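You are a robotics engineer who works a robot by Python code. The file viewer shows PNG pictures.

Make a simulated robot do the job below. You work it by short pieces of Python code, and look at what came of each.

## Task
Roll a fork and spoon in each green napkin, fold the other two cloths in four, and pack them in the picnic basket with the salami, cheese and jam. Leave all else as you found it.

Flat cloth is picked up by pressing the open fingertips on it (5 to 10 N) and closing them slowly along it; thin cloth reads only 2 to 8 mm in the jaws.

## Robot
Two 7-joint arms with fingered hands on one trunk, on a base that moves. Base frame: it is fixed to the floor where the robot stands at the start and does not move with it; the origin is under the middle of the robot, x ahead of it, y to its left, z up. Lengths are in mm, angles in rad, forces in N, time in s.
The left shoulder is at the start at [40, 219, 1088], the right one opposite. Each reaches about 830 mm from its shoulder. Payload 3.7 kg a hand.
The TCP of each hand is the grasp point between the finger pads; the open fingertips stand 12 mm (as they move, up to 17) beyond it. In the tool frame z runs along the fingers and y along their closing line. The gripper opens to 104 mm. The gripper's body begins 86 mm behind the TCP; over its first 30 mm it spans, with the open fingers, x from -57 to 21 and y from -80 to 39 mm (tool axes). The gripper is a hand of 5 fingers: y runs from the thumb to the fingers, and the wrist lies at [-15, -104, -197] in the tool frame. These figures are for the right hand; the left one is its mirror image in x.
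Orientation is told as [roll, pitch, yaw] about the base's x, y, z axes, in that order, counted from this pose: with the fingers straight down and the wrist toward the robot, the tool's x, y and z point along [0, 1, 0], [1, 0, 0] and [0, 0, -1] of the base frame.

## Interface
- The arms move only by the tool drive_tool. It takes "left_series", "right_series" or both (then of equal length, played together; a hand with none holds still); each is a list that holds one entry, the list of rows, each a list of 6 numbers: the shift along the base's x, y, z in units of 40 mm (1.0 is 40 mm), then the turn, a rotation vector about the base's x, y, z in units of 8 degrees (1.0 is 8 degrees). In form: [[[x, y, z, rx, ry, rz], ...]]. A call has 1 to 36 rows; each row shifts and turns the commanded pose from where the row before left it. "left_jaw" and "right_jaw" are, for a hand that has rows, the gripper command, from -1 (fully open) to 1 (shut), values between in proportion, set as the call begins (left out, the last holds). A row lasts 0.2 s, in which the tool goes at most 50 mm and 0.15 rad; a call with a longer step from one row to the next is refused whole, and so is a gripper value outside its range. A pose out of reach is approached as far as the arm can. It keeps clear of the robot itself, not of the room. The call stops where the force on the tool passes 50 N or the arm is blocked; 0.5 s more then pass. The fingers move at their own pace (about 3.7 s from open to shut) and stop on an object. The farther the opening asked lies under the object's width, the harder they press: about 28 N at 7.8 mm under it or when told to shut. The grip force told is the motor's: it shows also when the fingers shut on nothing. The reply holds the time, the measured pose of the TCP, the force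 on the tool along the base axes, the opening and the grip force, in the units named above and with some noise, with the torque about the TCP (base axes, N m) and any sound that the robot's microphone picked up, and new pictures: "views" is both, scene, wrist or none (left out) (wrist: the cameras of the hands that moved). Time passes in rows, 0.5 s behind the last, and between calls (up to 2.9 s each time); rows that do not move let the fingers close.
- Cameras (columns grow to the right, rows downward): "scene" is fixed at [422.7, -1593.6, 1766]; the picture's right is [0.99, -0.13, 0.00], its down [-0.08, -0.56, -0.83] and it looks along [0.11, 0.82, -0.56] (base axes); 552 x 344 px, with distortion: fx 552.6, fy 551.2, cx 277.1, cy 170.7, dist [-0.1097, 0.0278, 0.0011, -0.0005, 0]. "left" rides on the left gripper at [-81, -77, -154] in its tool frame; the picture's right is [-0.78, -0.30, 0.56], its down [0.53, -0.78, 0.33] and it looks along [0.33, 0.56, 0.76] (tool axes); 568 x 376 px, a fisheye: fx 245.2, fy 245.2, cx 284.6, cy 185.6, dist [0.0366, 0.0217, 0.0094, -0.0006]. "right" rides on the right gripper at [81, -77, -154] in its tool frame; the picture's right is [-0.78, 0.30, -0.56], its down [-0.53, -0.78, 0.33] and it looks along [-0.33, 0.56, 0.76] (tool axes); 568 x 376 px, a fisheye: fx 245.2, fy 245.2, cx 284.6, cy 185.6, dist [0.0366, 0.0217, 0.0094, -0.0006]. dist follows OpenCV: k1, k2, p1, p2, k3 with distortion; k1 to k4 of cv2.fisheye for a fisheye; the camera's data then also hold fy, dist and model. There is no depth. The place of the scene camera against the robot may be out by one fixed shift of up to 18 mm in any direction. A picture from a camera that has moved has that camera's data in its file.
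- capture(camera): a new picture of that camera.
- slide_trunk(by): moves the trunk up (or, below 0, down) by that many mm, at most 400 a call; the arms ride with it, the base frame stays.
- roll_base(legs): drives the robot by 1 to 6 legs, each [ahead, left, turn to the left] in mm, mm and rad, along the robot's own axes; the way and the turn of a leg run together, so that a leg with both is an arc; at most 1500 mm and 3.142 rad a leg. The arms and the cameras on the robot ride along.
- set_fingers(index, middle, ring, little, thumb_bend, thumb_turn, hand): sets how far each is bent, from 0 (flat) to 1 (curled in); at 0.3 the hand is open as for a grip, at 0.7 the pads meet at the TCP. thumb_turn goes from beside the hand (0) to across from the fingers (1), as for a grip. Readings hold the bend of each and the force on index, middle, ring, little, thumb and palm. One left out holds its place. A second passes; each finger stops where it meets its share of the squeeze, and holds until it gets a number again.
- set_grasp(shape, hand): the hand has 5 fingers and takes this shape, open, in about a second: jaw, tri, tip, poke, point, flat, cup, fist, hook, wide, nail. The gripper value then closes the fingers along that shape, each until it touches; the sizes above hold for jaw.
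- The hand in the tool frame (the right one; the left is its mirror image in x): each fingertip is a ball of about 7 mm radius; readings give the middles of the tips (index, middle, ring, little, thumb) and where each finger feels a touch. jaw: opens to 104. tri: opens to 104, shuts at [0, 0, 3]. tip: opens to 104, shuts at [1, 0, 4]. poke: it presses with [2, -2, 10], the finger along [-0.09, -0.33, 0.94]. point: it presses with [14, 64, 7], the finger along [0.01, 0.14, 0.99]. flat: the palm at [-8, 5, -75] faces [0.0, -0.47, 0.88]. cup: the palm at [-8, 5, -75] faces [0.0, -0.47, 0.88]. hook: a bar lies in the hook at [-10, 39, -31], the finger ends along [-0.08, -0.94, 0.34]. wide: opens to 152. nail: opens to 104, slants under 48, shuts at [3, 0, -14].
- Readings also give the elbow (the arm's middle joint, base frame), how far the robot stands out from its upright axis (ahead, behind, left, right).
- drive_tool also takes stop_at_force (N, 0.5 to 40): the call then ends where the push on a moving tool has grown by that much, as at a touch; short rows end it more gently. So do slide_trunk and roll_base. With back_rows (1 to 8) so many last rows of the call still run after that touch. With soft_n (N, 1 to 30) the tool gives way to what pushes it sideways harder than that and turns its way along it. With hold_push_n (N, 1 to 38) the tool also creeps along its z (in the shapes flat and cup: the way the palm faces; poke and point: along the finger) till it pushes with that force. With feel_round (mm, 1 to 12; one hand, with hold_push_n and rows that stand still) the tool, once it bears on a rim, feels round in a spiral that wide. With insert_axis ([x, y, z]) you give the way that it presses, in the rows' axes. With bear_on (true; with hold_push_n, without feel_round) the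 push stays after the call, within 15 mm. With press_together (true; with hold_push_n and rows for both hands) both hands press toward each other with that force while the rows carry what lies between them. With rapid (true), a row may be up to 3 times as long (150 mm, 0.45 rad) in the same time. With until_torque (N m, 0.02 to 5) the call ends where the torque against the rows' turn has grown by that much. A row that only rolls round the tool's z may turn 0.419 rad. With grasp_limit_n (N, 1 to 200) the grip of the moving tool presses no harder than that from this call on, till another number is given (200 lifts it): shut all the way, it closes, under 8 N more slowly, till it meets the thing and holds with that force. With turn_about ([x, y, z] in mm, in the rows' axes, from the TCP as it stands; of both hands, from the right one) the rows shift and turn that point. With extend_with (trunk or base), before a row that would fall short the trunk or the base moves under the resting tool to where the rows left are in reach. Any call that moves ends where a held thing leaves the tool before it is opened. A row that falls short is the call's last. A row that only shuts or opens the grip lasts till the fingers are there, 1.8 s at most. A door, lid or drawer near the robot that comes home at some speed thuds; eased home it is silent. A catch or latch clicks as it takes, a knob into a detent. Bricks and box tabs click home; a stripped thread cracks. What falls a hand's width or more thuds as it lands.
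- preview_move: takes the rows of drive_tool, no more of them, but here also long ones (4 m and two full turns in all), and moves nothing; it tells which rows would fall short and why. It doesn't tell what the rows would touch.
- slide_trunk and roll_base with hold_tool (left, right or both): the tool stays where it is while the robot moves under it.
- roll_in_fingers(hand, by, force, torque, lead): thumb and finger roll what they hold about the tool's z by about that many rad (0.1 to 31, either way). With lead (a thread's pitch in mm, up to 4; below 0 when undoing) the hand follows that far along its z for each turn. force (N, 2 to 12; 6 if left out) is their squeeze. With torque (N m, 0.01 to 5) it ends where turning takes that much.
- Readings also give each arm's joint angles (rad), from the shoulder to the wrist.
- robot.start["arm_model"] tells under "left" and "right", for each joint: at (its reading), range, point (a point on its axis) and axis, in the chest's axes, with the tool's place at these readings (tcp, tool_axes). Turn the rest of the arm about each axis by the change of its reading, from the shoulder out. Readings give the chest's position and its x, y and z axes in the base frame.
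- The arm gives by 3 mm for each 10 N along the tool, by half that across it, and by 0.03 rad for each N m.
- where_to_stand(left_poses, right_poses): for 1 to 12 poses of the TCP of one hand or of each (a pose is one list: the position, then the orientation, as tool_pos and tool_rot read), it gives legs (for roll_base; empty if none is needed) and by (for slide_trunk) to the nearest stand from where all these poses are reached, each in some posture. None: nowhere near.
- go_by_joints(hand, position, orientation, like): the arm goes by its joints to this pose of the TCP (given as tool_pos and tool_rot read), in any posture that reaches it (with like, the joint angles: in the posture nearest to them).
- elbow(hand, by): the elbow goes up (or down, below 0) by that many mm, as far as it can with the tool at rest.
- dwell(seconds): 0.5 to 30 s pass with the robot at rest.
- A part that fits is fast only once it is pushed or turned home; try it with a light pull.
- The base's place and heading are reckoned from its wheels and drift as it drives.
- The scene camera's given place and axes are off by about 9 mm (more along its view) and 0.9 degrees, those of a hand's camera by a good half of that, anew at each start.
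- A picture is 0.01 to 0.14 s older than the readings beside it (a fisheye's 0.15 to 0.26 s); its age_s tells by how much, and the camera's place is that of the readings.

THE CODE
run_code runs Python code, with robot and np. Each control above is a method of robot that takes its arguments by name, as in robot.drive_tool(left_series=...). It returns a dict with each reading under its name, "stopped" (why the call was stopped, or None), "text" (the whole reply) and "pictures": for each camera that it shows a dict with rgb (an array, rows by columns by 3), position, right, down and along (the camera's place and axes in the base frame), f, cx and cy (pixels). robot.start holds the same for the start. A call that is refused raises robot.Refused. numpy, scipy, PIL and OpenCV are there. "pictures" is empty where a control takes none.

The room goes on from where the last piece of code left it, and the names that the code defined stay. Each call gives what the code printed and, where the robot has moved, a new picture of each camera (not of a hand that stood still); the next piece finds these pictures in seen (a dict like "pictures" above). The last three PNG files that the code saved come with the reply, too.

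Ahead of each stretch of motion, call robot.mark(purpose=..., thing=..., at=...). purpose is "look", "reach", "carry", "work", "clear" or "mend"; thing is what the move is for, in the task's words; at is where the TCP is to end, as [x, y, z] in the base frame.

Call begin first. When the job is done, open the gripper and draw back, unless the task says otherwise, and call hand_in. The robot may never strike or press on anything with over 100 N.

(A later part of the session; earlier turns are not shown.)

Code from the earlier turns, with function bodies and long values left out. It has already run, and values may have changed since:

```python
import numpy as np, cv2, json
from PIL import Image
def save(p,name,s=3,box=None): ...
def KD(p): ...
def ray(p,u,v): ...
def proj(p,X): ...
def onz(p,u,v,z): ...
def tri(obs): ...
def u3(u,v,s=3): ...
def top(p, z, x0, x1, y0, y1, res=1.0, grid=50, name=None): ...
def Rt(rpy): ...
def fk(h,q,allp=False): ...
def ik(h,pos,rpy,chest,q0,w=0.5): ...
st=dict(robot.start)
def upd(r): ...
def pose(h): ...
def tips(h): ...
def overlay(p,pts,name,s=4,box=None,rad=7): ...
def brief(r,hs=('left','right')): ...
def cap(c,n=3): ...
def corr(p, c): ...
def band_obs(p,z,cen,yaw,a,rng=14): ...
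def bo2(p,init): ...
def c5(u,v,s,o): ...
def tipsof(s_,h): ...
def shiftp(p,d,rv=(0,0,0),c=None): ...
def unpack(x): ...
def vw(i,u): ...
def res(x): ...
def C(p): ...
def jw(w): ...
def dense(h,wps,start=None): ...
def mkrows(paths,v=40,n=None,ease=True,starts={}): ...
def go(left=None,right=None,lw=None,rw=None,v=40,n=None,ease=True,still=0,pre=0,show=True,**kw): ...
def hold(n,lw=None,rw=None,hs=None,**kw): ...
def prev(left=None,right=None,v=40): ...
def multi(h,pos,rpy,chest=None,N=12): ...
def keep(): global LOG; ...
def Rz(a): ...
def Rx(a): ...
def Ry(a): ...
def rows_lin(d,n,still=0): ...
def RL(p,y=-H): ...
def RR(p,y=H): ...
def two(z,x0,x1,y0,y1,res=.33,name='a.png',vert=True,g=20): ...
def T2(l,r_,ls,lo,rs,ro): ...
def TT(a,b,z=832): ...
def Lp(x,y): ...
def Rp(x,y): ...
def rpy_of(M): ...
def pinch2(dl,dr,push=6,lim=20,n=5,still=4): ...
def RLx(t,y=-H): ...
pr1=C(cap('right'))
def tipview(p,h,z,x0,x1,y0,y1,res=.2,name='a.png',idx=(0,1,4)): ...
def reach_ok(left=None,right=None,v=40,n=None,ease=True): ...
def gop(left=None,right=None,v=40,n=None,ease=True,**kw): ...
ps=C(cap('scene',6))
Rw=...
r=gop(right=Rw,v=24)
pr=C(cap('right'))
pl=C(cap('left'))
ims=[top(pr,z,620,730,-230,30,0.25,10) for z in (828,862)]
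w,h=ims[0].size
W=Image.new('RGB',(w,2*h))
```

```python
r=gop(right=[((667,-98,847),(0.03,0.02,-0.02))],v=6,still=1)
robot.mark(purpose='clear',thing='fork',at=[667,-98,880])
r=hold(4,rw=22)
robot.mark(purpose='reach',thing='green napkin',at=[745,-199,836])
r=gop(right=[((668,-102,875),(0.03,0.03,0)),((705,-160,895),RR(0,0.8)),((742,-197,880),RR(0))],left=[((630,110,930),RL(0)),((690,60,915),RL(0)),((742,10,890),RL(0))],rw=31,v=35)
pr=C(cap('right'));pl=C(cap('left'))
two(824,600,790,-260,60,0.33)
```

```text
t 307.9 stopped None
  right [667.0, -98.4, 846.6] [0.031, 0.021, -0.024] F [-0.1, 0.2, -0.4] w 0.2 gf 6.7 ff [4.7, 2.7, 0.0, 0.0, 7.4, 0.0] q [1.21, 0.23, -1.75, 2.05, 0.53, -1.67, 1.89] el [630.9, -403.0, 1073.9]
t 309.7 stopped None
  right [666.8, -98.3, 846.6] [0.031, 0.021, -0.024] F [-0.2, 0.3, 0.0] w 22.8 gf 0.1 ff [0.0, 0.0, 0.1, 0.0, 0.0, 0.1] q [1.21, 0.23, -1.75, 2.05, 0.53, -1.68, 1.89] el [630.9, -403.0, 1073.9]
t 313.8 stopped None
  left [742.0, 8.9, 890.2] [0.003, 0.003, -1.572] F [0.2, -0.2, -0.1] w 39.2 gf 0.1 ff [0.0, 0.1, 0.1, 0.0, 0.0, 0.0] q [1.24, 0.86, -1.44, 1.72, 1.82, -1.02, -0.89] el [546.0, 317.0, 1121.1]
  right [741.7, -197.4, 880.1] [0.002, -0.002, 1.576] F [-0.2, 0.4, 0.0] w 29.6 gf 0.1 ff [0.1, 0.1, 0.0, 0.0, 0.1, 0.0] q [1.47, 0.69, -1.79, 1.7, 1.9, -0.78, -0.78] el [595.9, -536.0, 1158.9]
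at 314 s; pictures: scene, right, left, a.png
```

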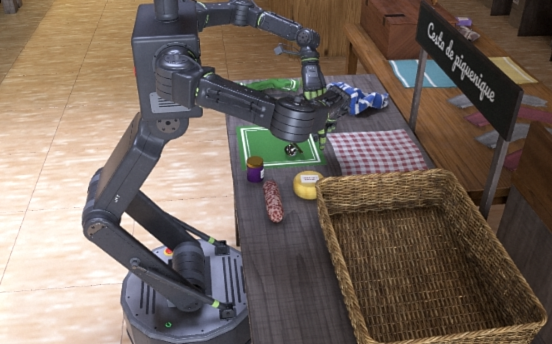

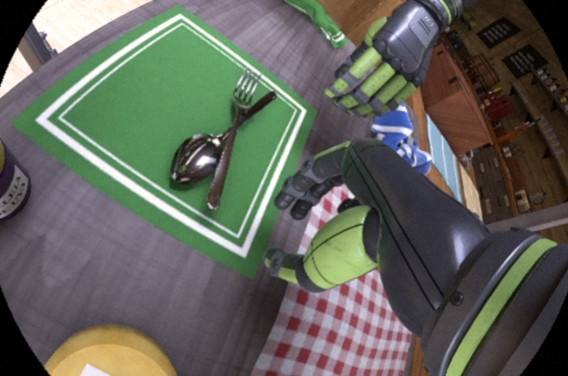

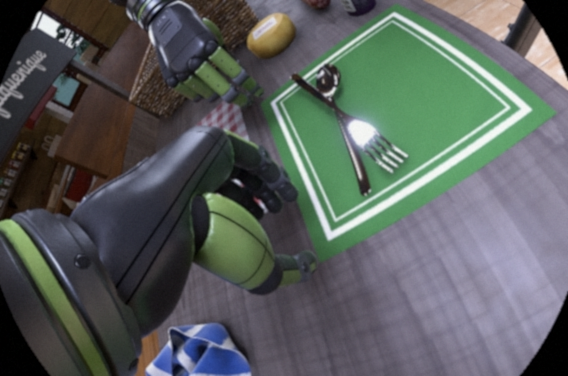

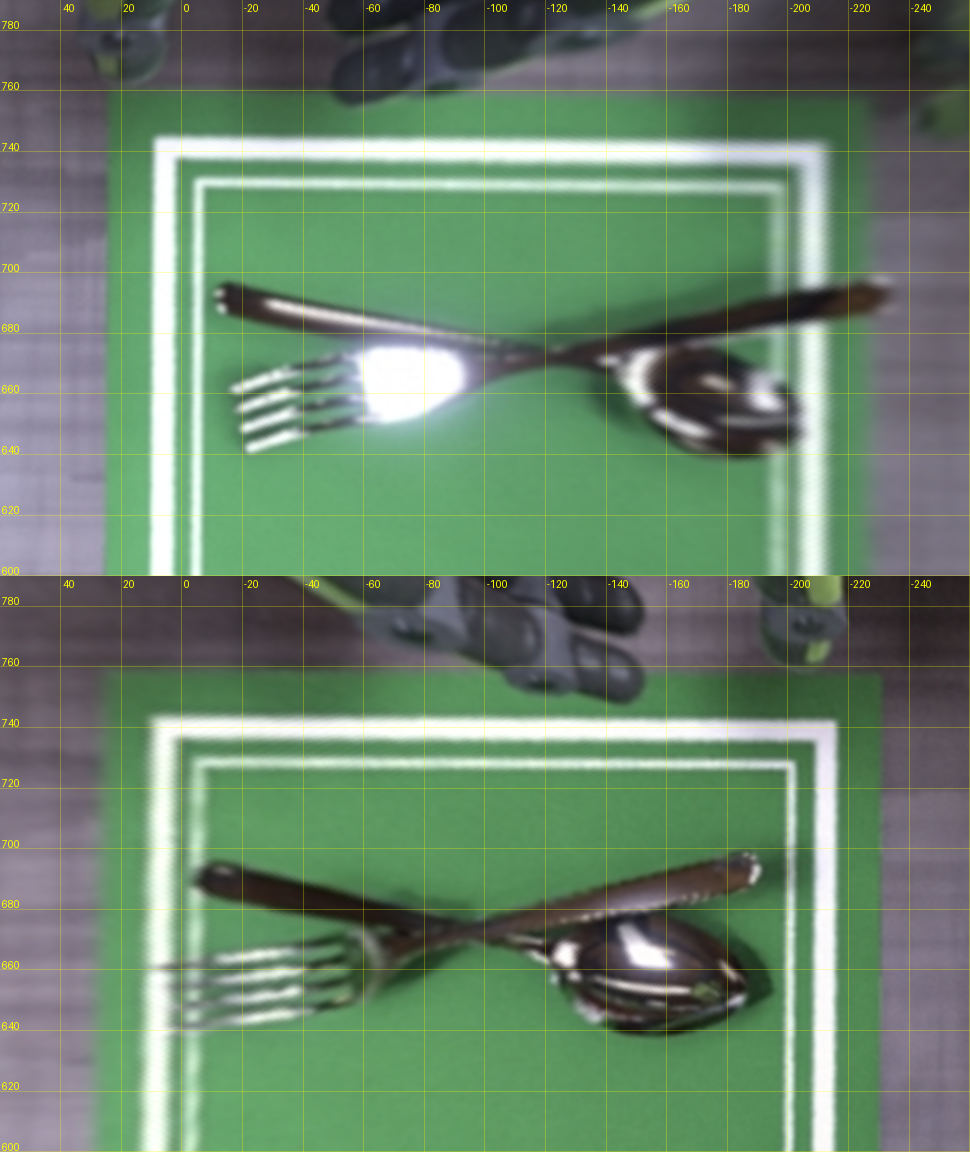

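```python
r=upd(robot.set_grasp(shape='tri',hand='left'))
robot.mark(purpose='work',thing='fork and spoon',at=[692,-3,835])
r=gop(left=[((725,0,868),RL(0)),((715,-3,848),RL(0))],right=[((725,-197,868),RR(0)),((715,-197,852),RR(0))],lw=31,v=6,still=5)
r=gop(left=[((714,-3,834.5),RL(0))],right=[((714,-197,843),RR(0))],v=6)
r=gop(left=[((692,-3,834.5),RL(0))],right=[((690,-197,843),RR(0))],v=6)
pr=C(cap('right'));pl=C(cap('left'))
two(826,600,790,-260,60,0.33)
```

```text
t 318.3 stopped None
  left [715.4, -2.6, 847.8] [0.0, -0.002, -1.572] F [0.3, -0.4, -0.1] w 30.8 gf 0.0 ff [0.0, 0.1, 0.1, 0.0, 0.1, 0.0] q [1.18, 0.87, -1.51, 1.78, 1.75, -0.91, -0.86] el [538.9, 318.9, 1105.0]
  right [714.6, -196.9, 851.7] [0.002, 0.0, 1.575] F [0.0, 0.3, 0.0] w 29.6 gf 0.1 ff [0.1, 0.1, 0.0, 0.0, 0.0, 0.0] q [1.45, 0.71, -1.87, 1.78, 1.83, -0.68, -0.71] el [590.8, -541.0, 1153.1]
t 319.8 stopped None
  left [714.0, -2.9, 834.8] [0.0, -0.002, -1.572] F [0.6, -0.4, -0.1] w 30.8 gf 0.1 ff [0.1, 0.1, 0.1, 0.0, 0.0, 0.0] q [1.15, 0.86, -1.52, 1.76, 1.74, -0.89, -0.88] el [537.9, 317.1, 1099.0]
  right [714.7, -197.4, 842.8] [-0.007, 0.0, 1.566] F [0.0, 0.2, 0.0] w 29.6 gf 0.0 ff [0.0, 0.0, 0.1, 0.0, 0.0, 0.0] q [1.44, 0.71, -1.88, 1.78, 1.8, -0.65, -0.7] el [591.0, -540.0, 1149.0]
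t 321.6 stopped None
  left [691.3, -2.9, 834.7] [0.0, -0.002, -1.572] F [0.3, -0.4, -0.1] w 30.8 gf 0.0 ff [0.2, 0.0, 0.0, 0.0, 0.1, 0.0] q [1.14, 0.91, -1.52, 1.85, 1.69, -0.86, -0.82] el [527.9, 325.9, 1100.1]
  right [689.6, -196.6, 843.1] [0.003, 0.0, 1.566] F [0.0, 0.2, 0.0] w 29.6 gf 0.1 ff [0.1, 0.0, 0.0, 0.0, 0.0, 0.0] q [1.45, 0.74, -1.91, 1.87, 1.72, -0.62, -0.61] el [586.0, -547.0, 1151.0]
at 322 s; pictures: scene, right, left, a.png
```

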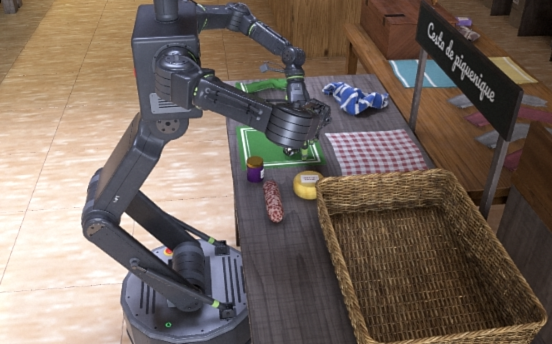

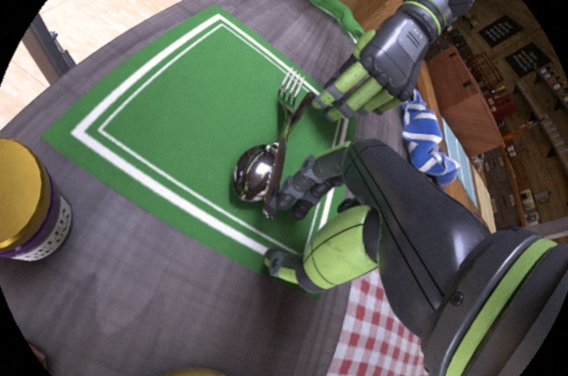

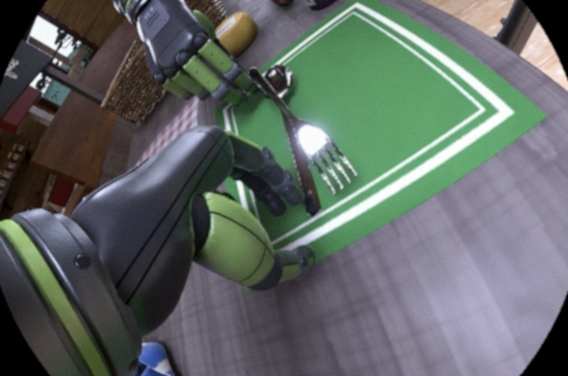

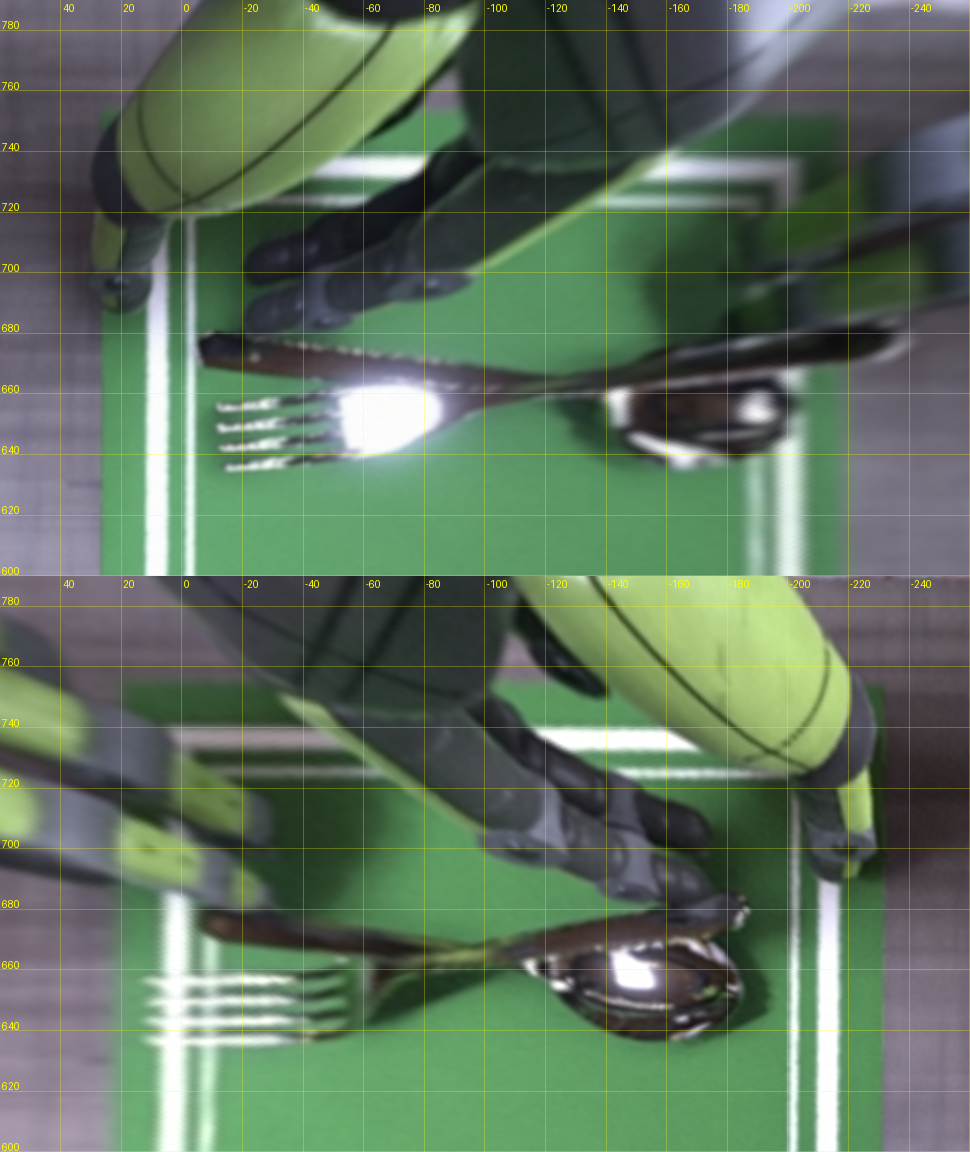

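```python
robot.mark(purpose='reach',thing='green napkin',at=[745,-5,836])
r=gop(left=[((703,-3,844),RL(0)),((735,-5,846),RL(0)),((745,-5,836),RL(0))],right=[((703,-197,848),RR(0)),((735,-198,847),RR(0)),((745,-199,836),RR(0))],v=14)
pr=C(cap('right'));pl=C(cap('left'))
tipview(pl,'left',823,690,790,-80,50,name='a.png');tipview(pr,'right',823,690,790,-260,-130,name='b.png')
L1=[((738,-17,860),RL(-0.25)),((715,-17,878),RL(-0.6)),((690,-17,880),RL(-0.9)),((672,-17,874),RL(-1.0))]
R1=[((738,-186,860),RR(-0.25)),((715,-186,878),RR(-0.6)),((690,-186,880),RR(-0.9)),((672,-186,874),RR(-1.0))]
print(reach_ok(L1,R1,v=16))
for h,M,p in (('left',RL(-1.0),(672,-17,874)),('right',RR(-1.0),(672,-186,874))):
    q,e,el=ik(h,p,rpy_of(M),st['chest position'],st[h+'_joint angles']);print(q.round(2),e,el.round(),(np.array(p)+M@np.array([15 if h=='left' else -15,-104,-197])).round(),(np.array(p)+M@np.array([-81 if h=='left' else 81,-77,-154])).round())
```

```text
t 323.6 stopped None
  left [745.0, -5.5, 835.6] [-0.003, 0.001, -1.569] F [0.2, -0.6, 0.1] w 30.8 gf 0.1 ff [0.0, 0.1, 0.1, 0.0, 0.1, 0.0] q [1.18, 0.79, -1.5, 1.63, 1.79, -0.93, -0.94] el [555.0, 301.0, 1097.1]
  right [745.1, -199.1, 836.2] [-0.002, 0.002, 1.574] F [-0.3, 0.1, 0.3] w 29.6 gf 0.1 ff [0.0, 0.0, 0.1, 0.0, 0.0, 0.0] q [1.41, 0.66, -1.84, 1.63, 1.9, -0.71, -0.84] el [599.1, -528.0, 1140.2]
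True
[-0.08  0.86 -0.63  2.39  0.23 -0.62 -0.79] 0.0070647988205388345 [339. 322. 971.] [514.  87. 993.] [499.  60. 889.]
[ 0.41  0.84 -1.22  2.37 -0.15 -0.8  -0.27] 0.008142132219475327 [ 436. -573.  984.] [ 514. -290.  993.] [ 499. -263.  889.]
at 324 s; pictures: scene, right, left, a.png, b.png
```

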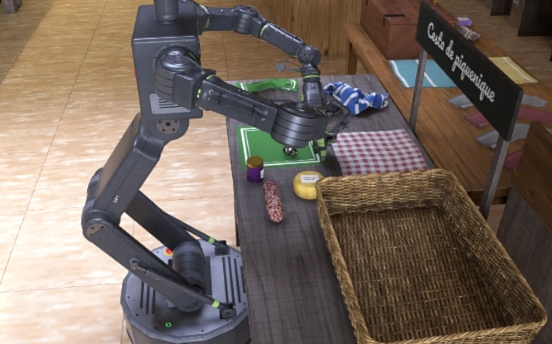

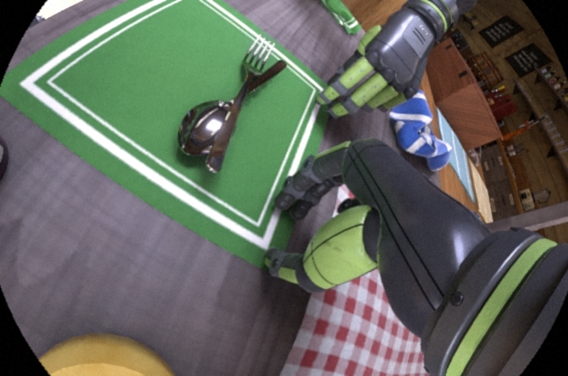

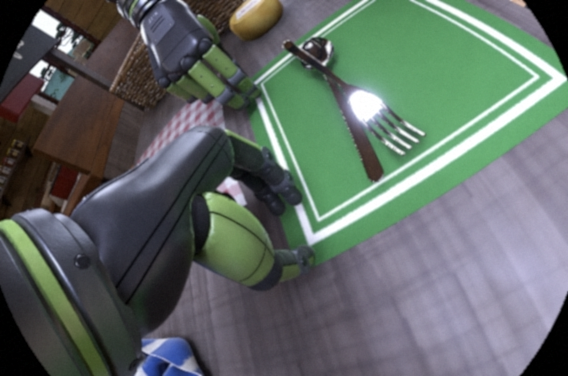

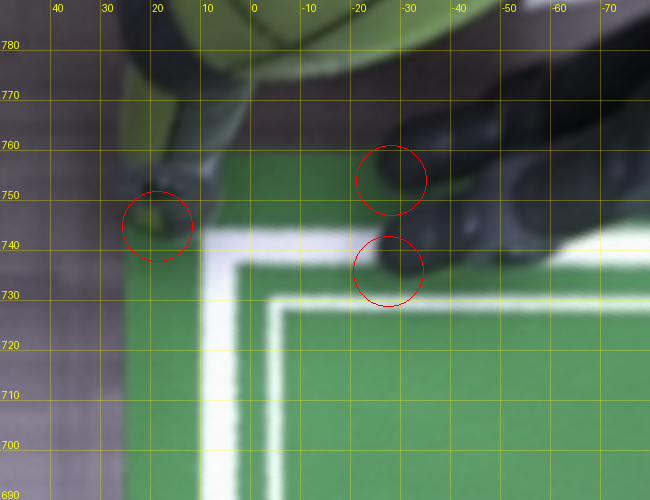

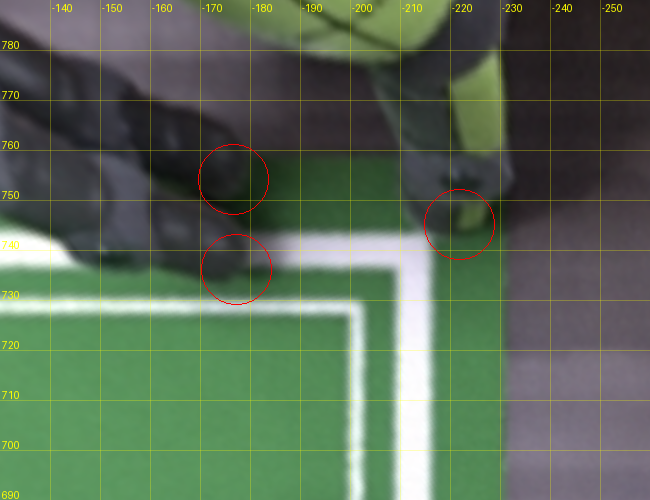

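```python
print('jam lid',tri([(pr1,178,228),(ps,255,161)]))
robot.mark(purpose='work',thing='green napkin',at=[675,-17,874])
r=pinch2([0,-12,0],[0,12,0])
yL=st['left_tool_pos'][1];yR=st['right_tool_pos'][1]
L1=[((738,yL,860),RL(-0.25)),((715,yL,878),RL(-0.6)),((692,yL,880),RL(-0.88)),((674,yL,875),RL(-1.0))]
R1=[((738,yR,860),RR(-0.2)),((717,yR,877),RR(-0.45)),((695,yR,880),RR(-0.62)),((678,yR,876),RR(-0.68))]
r=gop(left=L1,right=R1,v=16)
pl=C(cap('left'));pr=C(cap('right'))
save(pl,'l.png',3,(130,40,470,360));save(pr,'r.png',3,(100,40,440,360))
```

```text
jam lid (array([ 537.7, -278.5,  876.1]), [0.6, 0.6])
t 324.8 stopped None
  left [745.1, -5.4, 833.3] [-0.002, 0.002, -1.567] F [-0.4, -0.3, 6.2] w 30.8 gf 0.1 ff [0.1, 0.0, 0.0, 0.1, 0.0, 0.0] q [1.17, 0.79, -1.5, 1.62, 1.79, -0.93, -0.94] el [555.0, 300.0, 1095.0]
  right [744.6, -198.8, 832.3] [-0.003, -0.003, 1.574] F [-1.2, 0.0, 4.9] w 31.6 gf 0.0 ff [0.0, 0.1, 0.0, 0.0, 0.1, 0.0] q [1.39, 0.66, -1.83, 1.62, 1.91, -0.7, -0.86] el [599.0, -526.9, 1135.9]
t 327.1 stopped None
  left [744.7, -18.6, 833.9] [-0.002, -0.002, -1.569] F [0.0, -3.6, 4.0] w 0.0 gf 19.7 ff [0.1, 0.1, 0.1, 0.0, 0.2, 0.0] q [1.17, 0.76, -1.5, 1.62, 1.77, -0.92, -0.91] el [560.0, 294.0, 1093.9]
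  right [745.2, -184.1, 833.5] [-0.007, -0.005, 1.576] F [-0.5, 4.5, 6.8] w 0.0 gf 19.6 ff [0.1, 0.0, 0.0, 0.0, 0.0, 0.0] q [1.4, 0.62, -1.83, 1.62, 1.89, -0.7, -0.82] el [604.0, -518.0, 1134.9]
t 332.3 stopped None
  left [674.4, -17.3, 872.4] [1.0, 0.004, -1.564] F [-0.1, -1.8, -0.2] w 0.0 gf 19.6 ff [0.1, 0.0, 0.0, 0.0, 0.1, 0.1] q [0.51, 1.08, -1.31, 2.38, -0.23, -0.63, -0.08] el [421.1, 358.1, 1044.0]
  right [678.0, -187.3, 872.5] [-0.672, 0.004, 1.564] F [0.2, -0.1, -1.3] w 0.0 gf 2.6 ff [0.1, 0.0, 0.0, 0.1, 0.0, 0.0] q [1.16, 0.86, -1.77, 2.33, 0.26, -0.79, 0.13] el [542.0, -577.0, 1095.9]
at 332 s; pictures: scene, right, left, l.png, r.png
```

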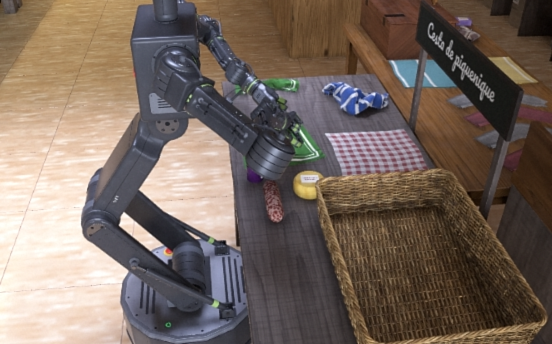

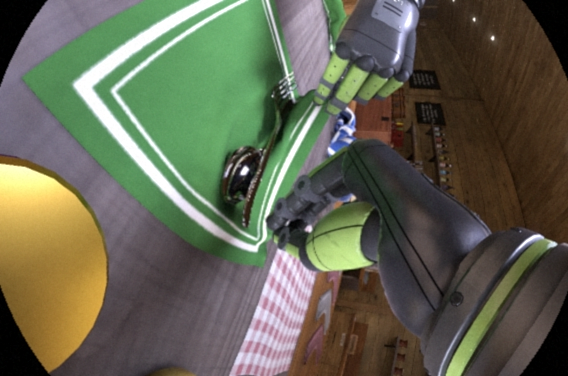

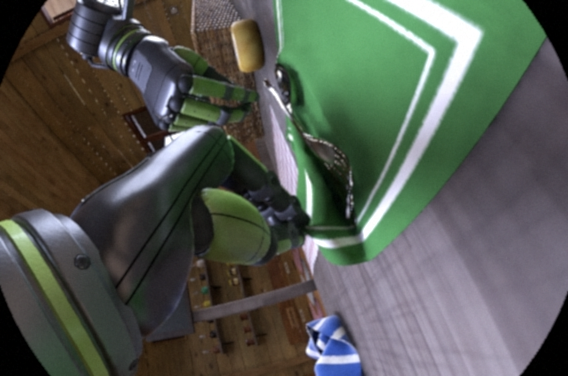

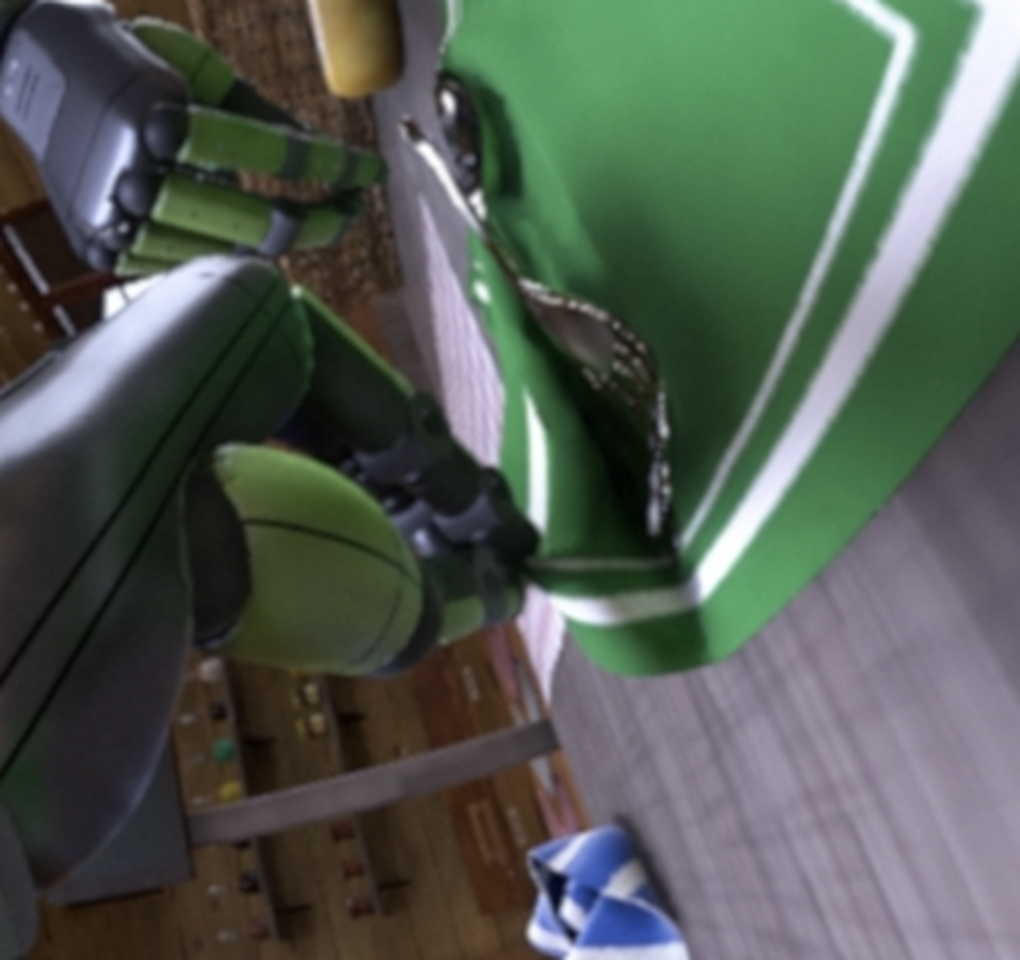

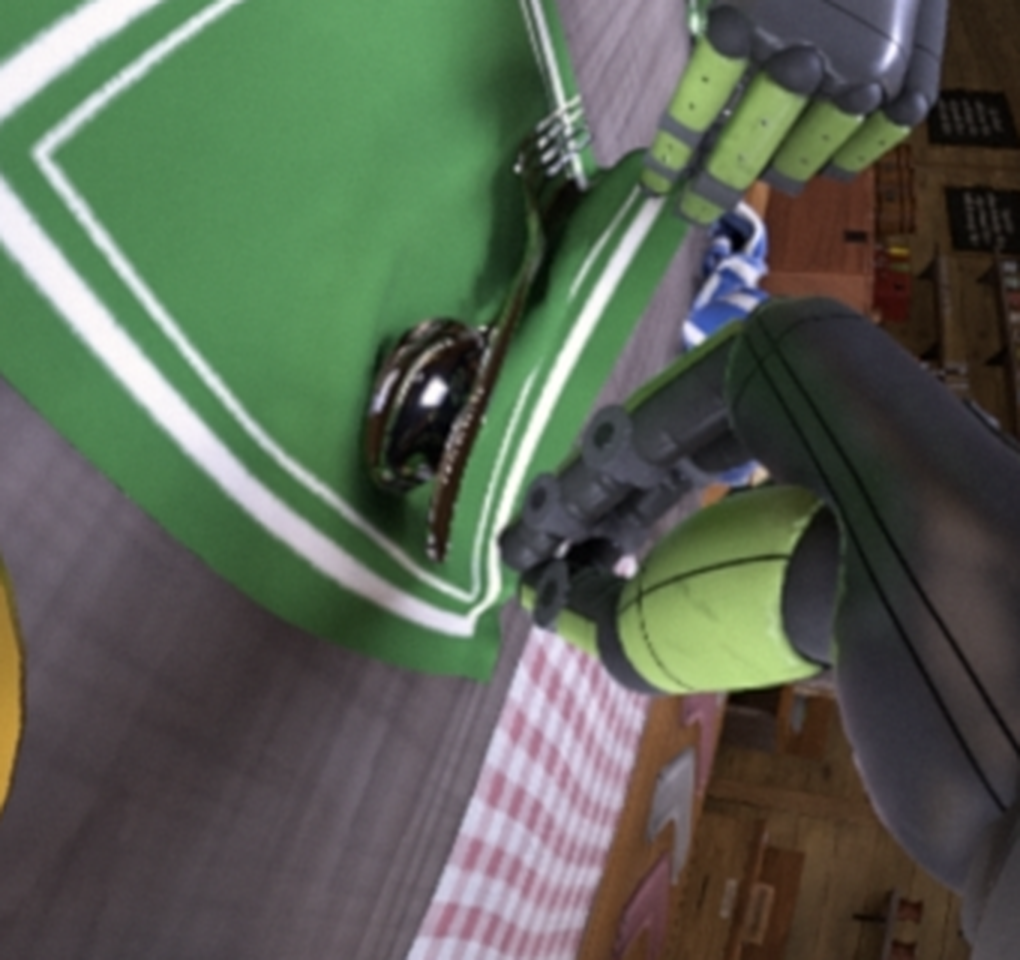

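```python
ps=C(cap('scene',6));save(ps,'s.png',10,(260,105,350,175))
def epi(p,u,v,zs): return [onz(p,u,v,z).round().tolist() for z in zs]
for (x,y) in [(487,678),(500,600),(560,450),(620,345),(690,235)]:
    print((x,y),epi(pr,x/3+100,y/3+40,[822,835,850,865,880]))
top(pr,823,600,790,-260,60,0.33,20,name='a.png')
```

```text
(487, 678) [[767.0, -195.0, 822.0], [740.0, -203.0, 835.0], [709.0, -211.0, 850.0], [678.0, -220.0, 865.0], [646.0, -228.0, 880.0]]
(500, 600) [[755.0, -168.0, 822.0], [729.0, -178.0, 835.0], [699.0, -190.0, 850.0], [670.0, -202.0, 865.0], [640.0, -214.0, 880.0]]
(560, 450) [[759.0, -94.0, 822.0], [733.0, -112.0, 835.0], [702.0, -134.0, 850.0], [672.0, -155.0, 865.0], [642.0, -176.0, 880.0]]
(620, 345) [[783.0, -7.0, 822.0], [754.0, -35.0, 835.0], [720.0, -67.0, 850.0], [687.0, -100.0, 865.0], [654.0, -132.0, 880.0]]
(690, 235) [[837.0, 160.0, 822.0], [802.0, 113.0, 835.0], [762.0, 60.0, 850.0], [722.0, 7.0, 865.0], [682.0, -47.0, 880.0]]
at 332 s; pictures: s.png, a.png
```

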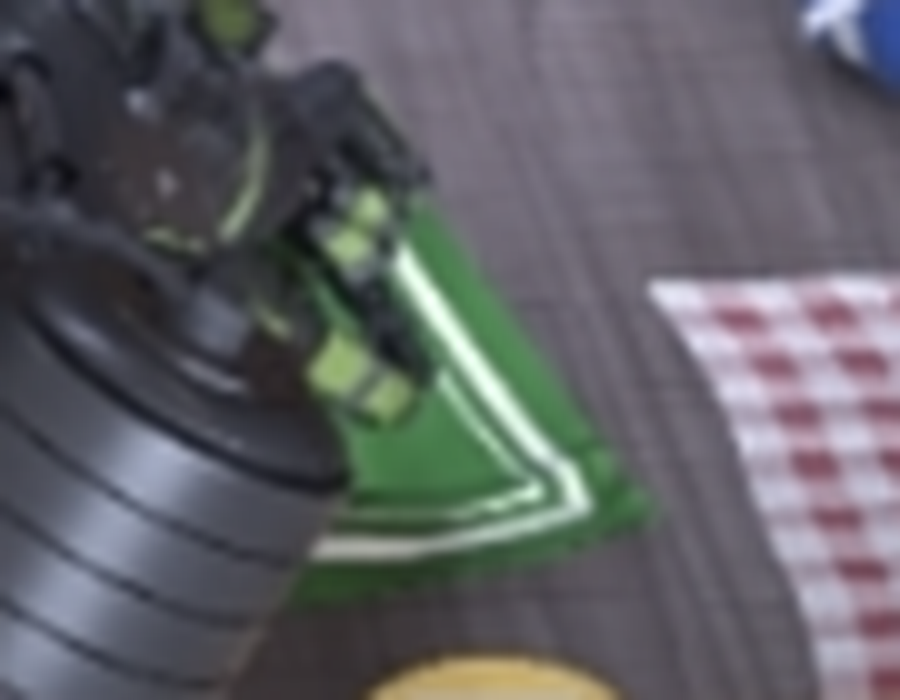

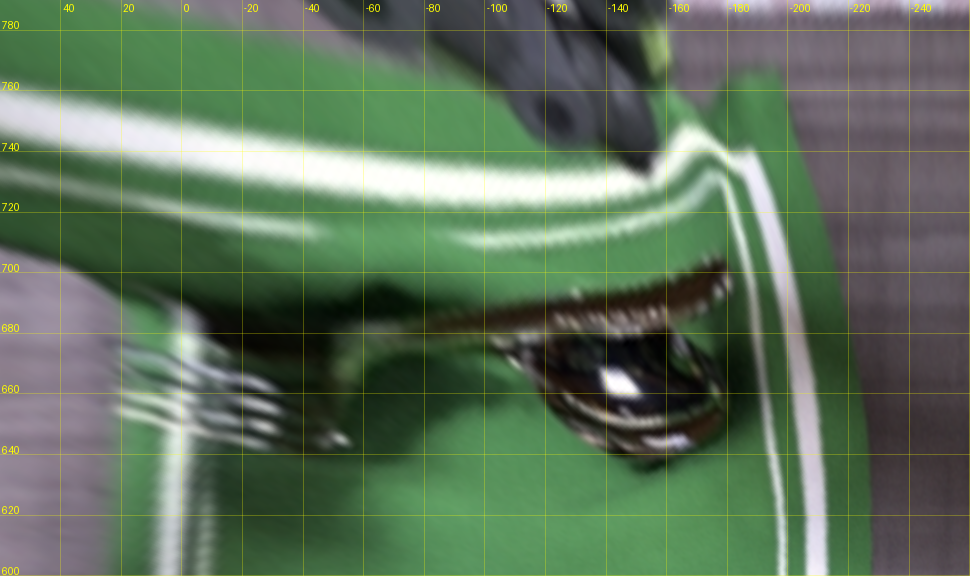

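```python
se=np.array([[325.5,156.5],[320,149],[312,138],[304,126],[300,120]])
for (x,y) in [(487,678),(500,600),(530,520),(560,450),(590,395),(620,345),(655,290)]:
    best=None
    for z in np.arange(820,890,0.5):
        P=onz(pr,x/3+100,y/3+40,z);u,v=proj(ps,P[None])[0]
        e=abs(u-np.interp(v,se[::-1,1],se[::-1,0]))
        if best is None or e<best[0]: best=(e,P.round(),round(v,1))
    print((x,y),best)
```

```text
(487, 678) (np.float64(0.09261675242157708), array([ 762., -197.,  824.]), np.float64(155.1))
(500, 600) (np.float64(0.26143702307933836), array([ 759., -166.,  820.]), np.float64(151.1))
(530, 520) (np.float64(0.02826516055176853), array([ 751., -134.,  824.]), np.float64(144.8))
(560, 450) (np.float64(0.03298081719884749), array([ 742., -106.,  830.]), np.float64(138.7))
(590, 395) (np.float64(0.08884158919119045), array([733., -84., 839.]), np.float64(133.1))
(620, 345) (np.float64(0.09579349023073291), array([725., -63., 848.]), np.float64(127.7))
(655, 290) (np.float64(0.13219092590469472), array([714., -42., 860.]), np.float64(121.4))
at 332 s; pictures: none, as the robot has not moved
```

```python
robot.mark(purpose='mend',thing='green napkin',at=[743,-169,836])
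r=gop(right=[((705,-182,878),RR(-0.4)),((738,-172,862),RR(-0.08)),((743,-169,837),RR(0))],rw=33,v=18)
pr=C(cap('right'));tipview(pr,'right',824,680,790,-240,-100,name='b.png')
```

```text
t 335.9 stopped None
  right [741.9, -168.5, 837.3] [-0.004, 0.0, 1.578] F [0.3, 0.0, 0.1] w 34.4 gf 0.0 ff [0.0, 0.0, 0.1, 0.0, 0.0, 0.1] q [1.44, 0.58, -1.88, 1.62, 1.9, -0.66, -0.78] el [613.0, -506.0, 1145.1]
at 336 s; pictures: scene, right, b.png
```

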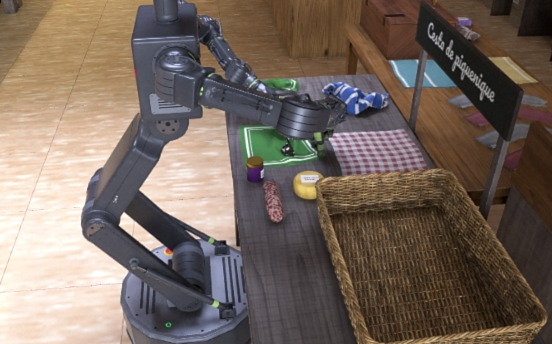

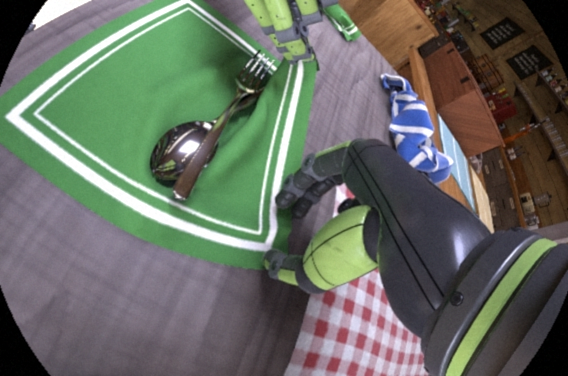

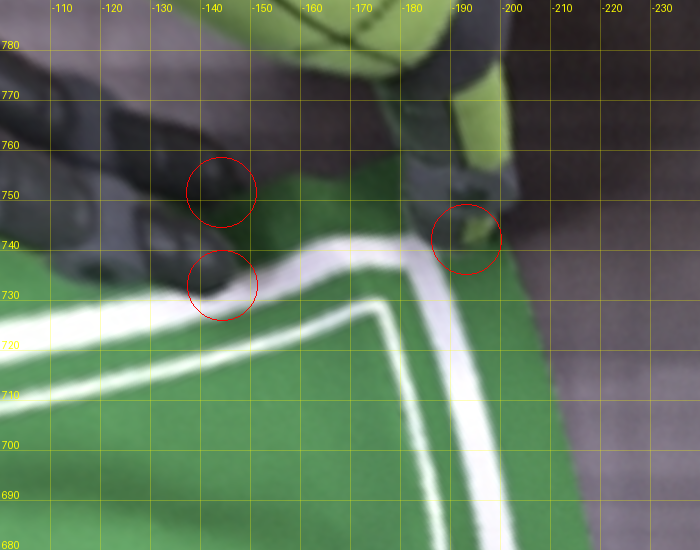

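```python
r=go(right=[((734,-170,836),RR(0))],n=2)
r=pinch2(None,[0,6,0],push=7)
r=gop(right=[((728,-166,855),RR(-0.2)),((712,-170,870),RR(-0.42))],v=14,still=1)
pr=C(cap('right'));save(pr,'r.png',3,(100,40,440,360))
```

```text
t 336.7 stopped None
  right [734.3, -170.2, 835.3] [-0.003, 0.002, 1.569] F [-0.2, 0.4, -0.1] w 34.4 gf 0.0 ff [0.0, 0.0, 0.1, 0.1, 0.0, 0.0] q [1.44, 0.59, -1.9, 1.66, 1.87, -0.64, -0.74] el [611.0, -510.0, 1146.0]
t 338.0 stopped None
  right [734.8, -169.0, 832.6] [-0.004, -0.007, 1.567] F [-0.7, 0.2, 8.2] w 33.2 gf 0.1 ff [0.2, 0.0, 0.0, 0.1, 0.0, 0.0] q [1.43, 0.59, -1.89, 1.65, 1.87, -0.64, -0.75] el [611.1, -509.1, 1142.0]
t 340.3 stopped None
  right [734.7, -162.3, 832.8] [-0.004, -0.003, 1.567] F [-0.8, 2.6, 5.3] w 0.0 gf 19.8 ff [0.0, 0.0, 0.0, 0.0, 0.0, 0.1] q [1.43, 0.57, -1.89, 1.65, 1.86, -0.64, -0.73] el [613.9, -503.9, 1143.1]
t 343.3 stopped None
  right [711.7, -172.2, 867.7] [-0.415, 0.002, 1.569] F [0.4, -0.1, -0.4] w 0.0 gf 20.1 ff [0.1, 0.0, 0.1, 0.1, 0.0, 0.0] q [1.46, 0.74, -1.92, 2.09, 0.83, -0.58, 0.01] el [586.1, -547.0, 1153.0]
at 344 s; pictures: scene, right, r.png
```

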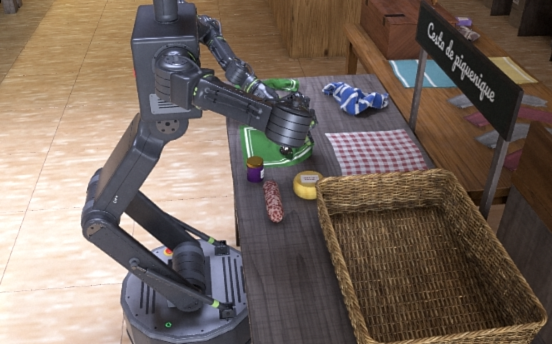

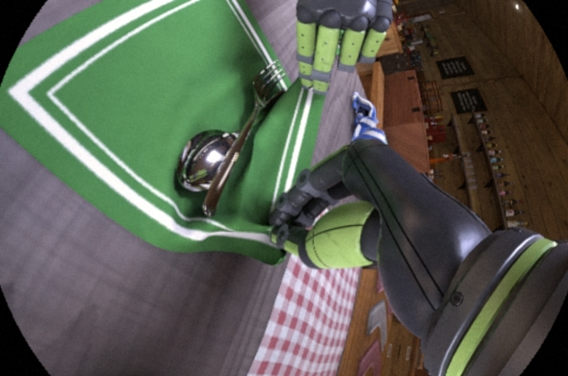

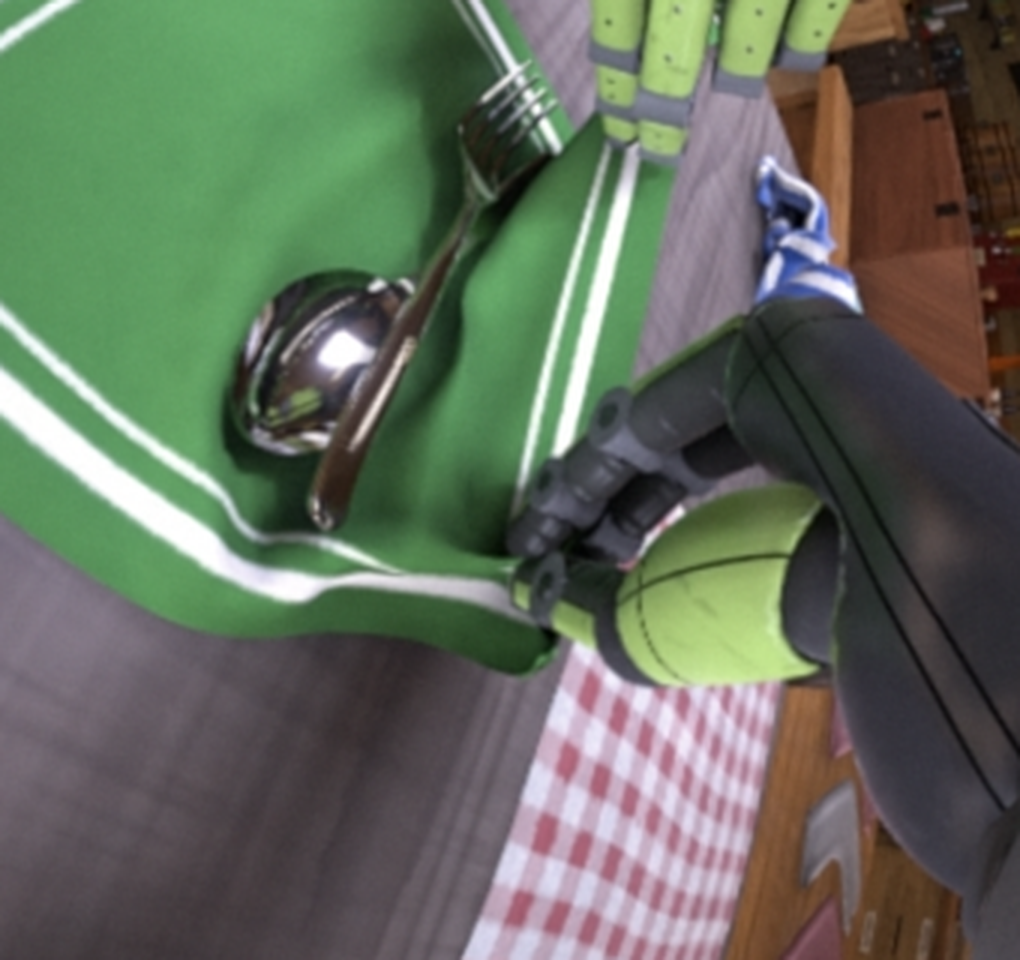

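```python
robot.mark(purpose='work',thing='green napkin',at=[675,-181,876])
r=gop(left=[((674,-22,875),RL(-1.0)),((671,-27,874),RL(-1.0))],right=[((694,-177,880),RR(-0.62)),((673,-181,877),RR(-0.8))],v=14,still=1)
pl=C(cap('left'));pr=C(cap('right'));ps=C(cap('scene',6))
save(pl,'l.png',3,(130,40,470,360));save(pr,'r.png',3,(100,40,440,360));save(ps,'s.png',10,(250,95,340,175))
```

```text
t 348.4 stopped None
  left [670.7, -27.2, 874.0] [0.998, 0.004, -1.572] F [-0.4, -1.8, -0.1] w 0.0 gf 20.4 ff [0.0, 0.1, 0.0, 0.0, 0.1, 0.0] q [0.52, 1.05, -1.32, 2.4, -0.21, -0.66, -0.1] el [425.8, 354.1, 1037.1]
  right [673.4, -180.5, 875.9] [-0.794, 0.0, 1.567] F [0.3, -0.3, -1.6] w 0.0 gf 20.3 ff [0.0, 0.0, 0.0, 0.1, 0.1, 0.0] q [1.13, 0.84, -1.82, 2.38, 0.02, -0.87, 0.21] el [543.1, -571.8, 1084.0]
at 348 s; pictures: scene, right, left, l.png, r.png, s.png
```

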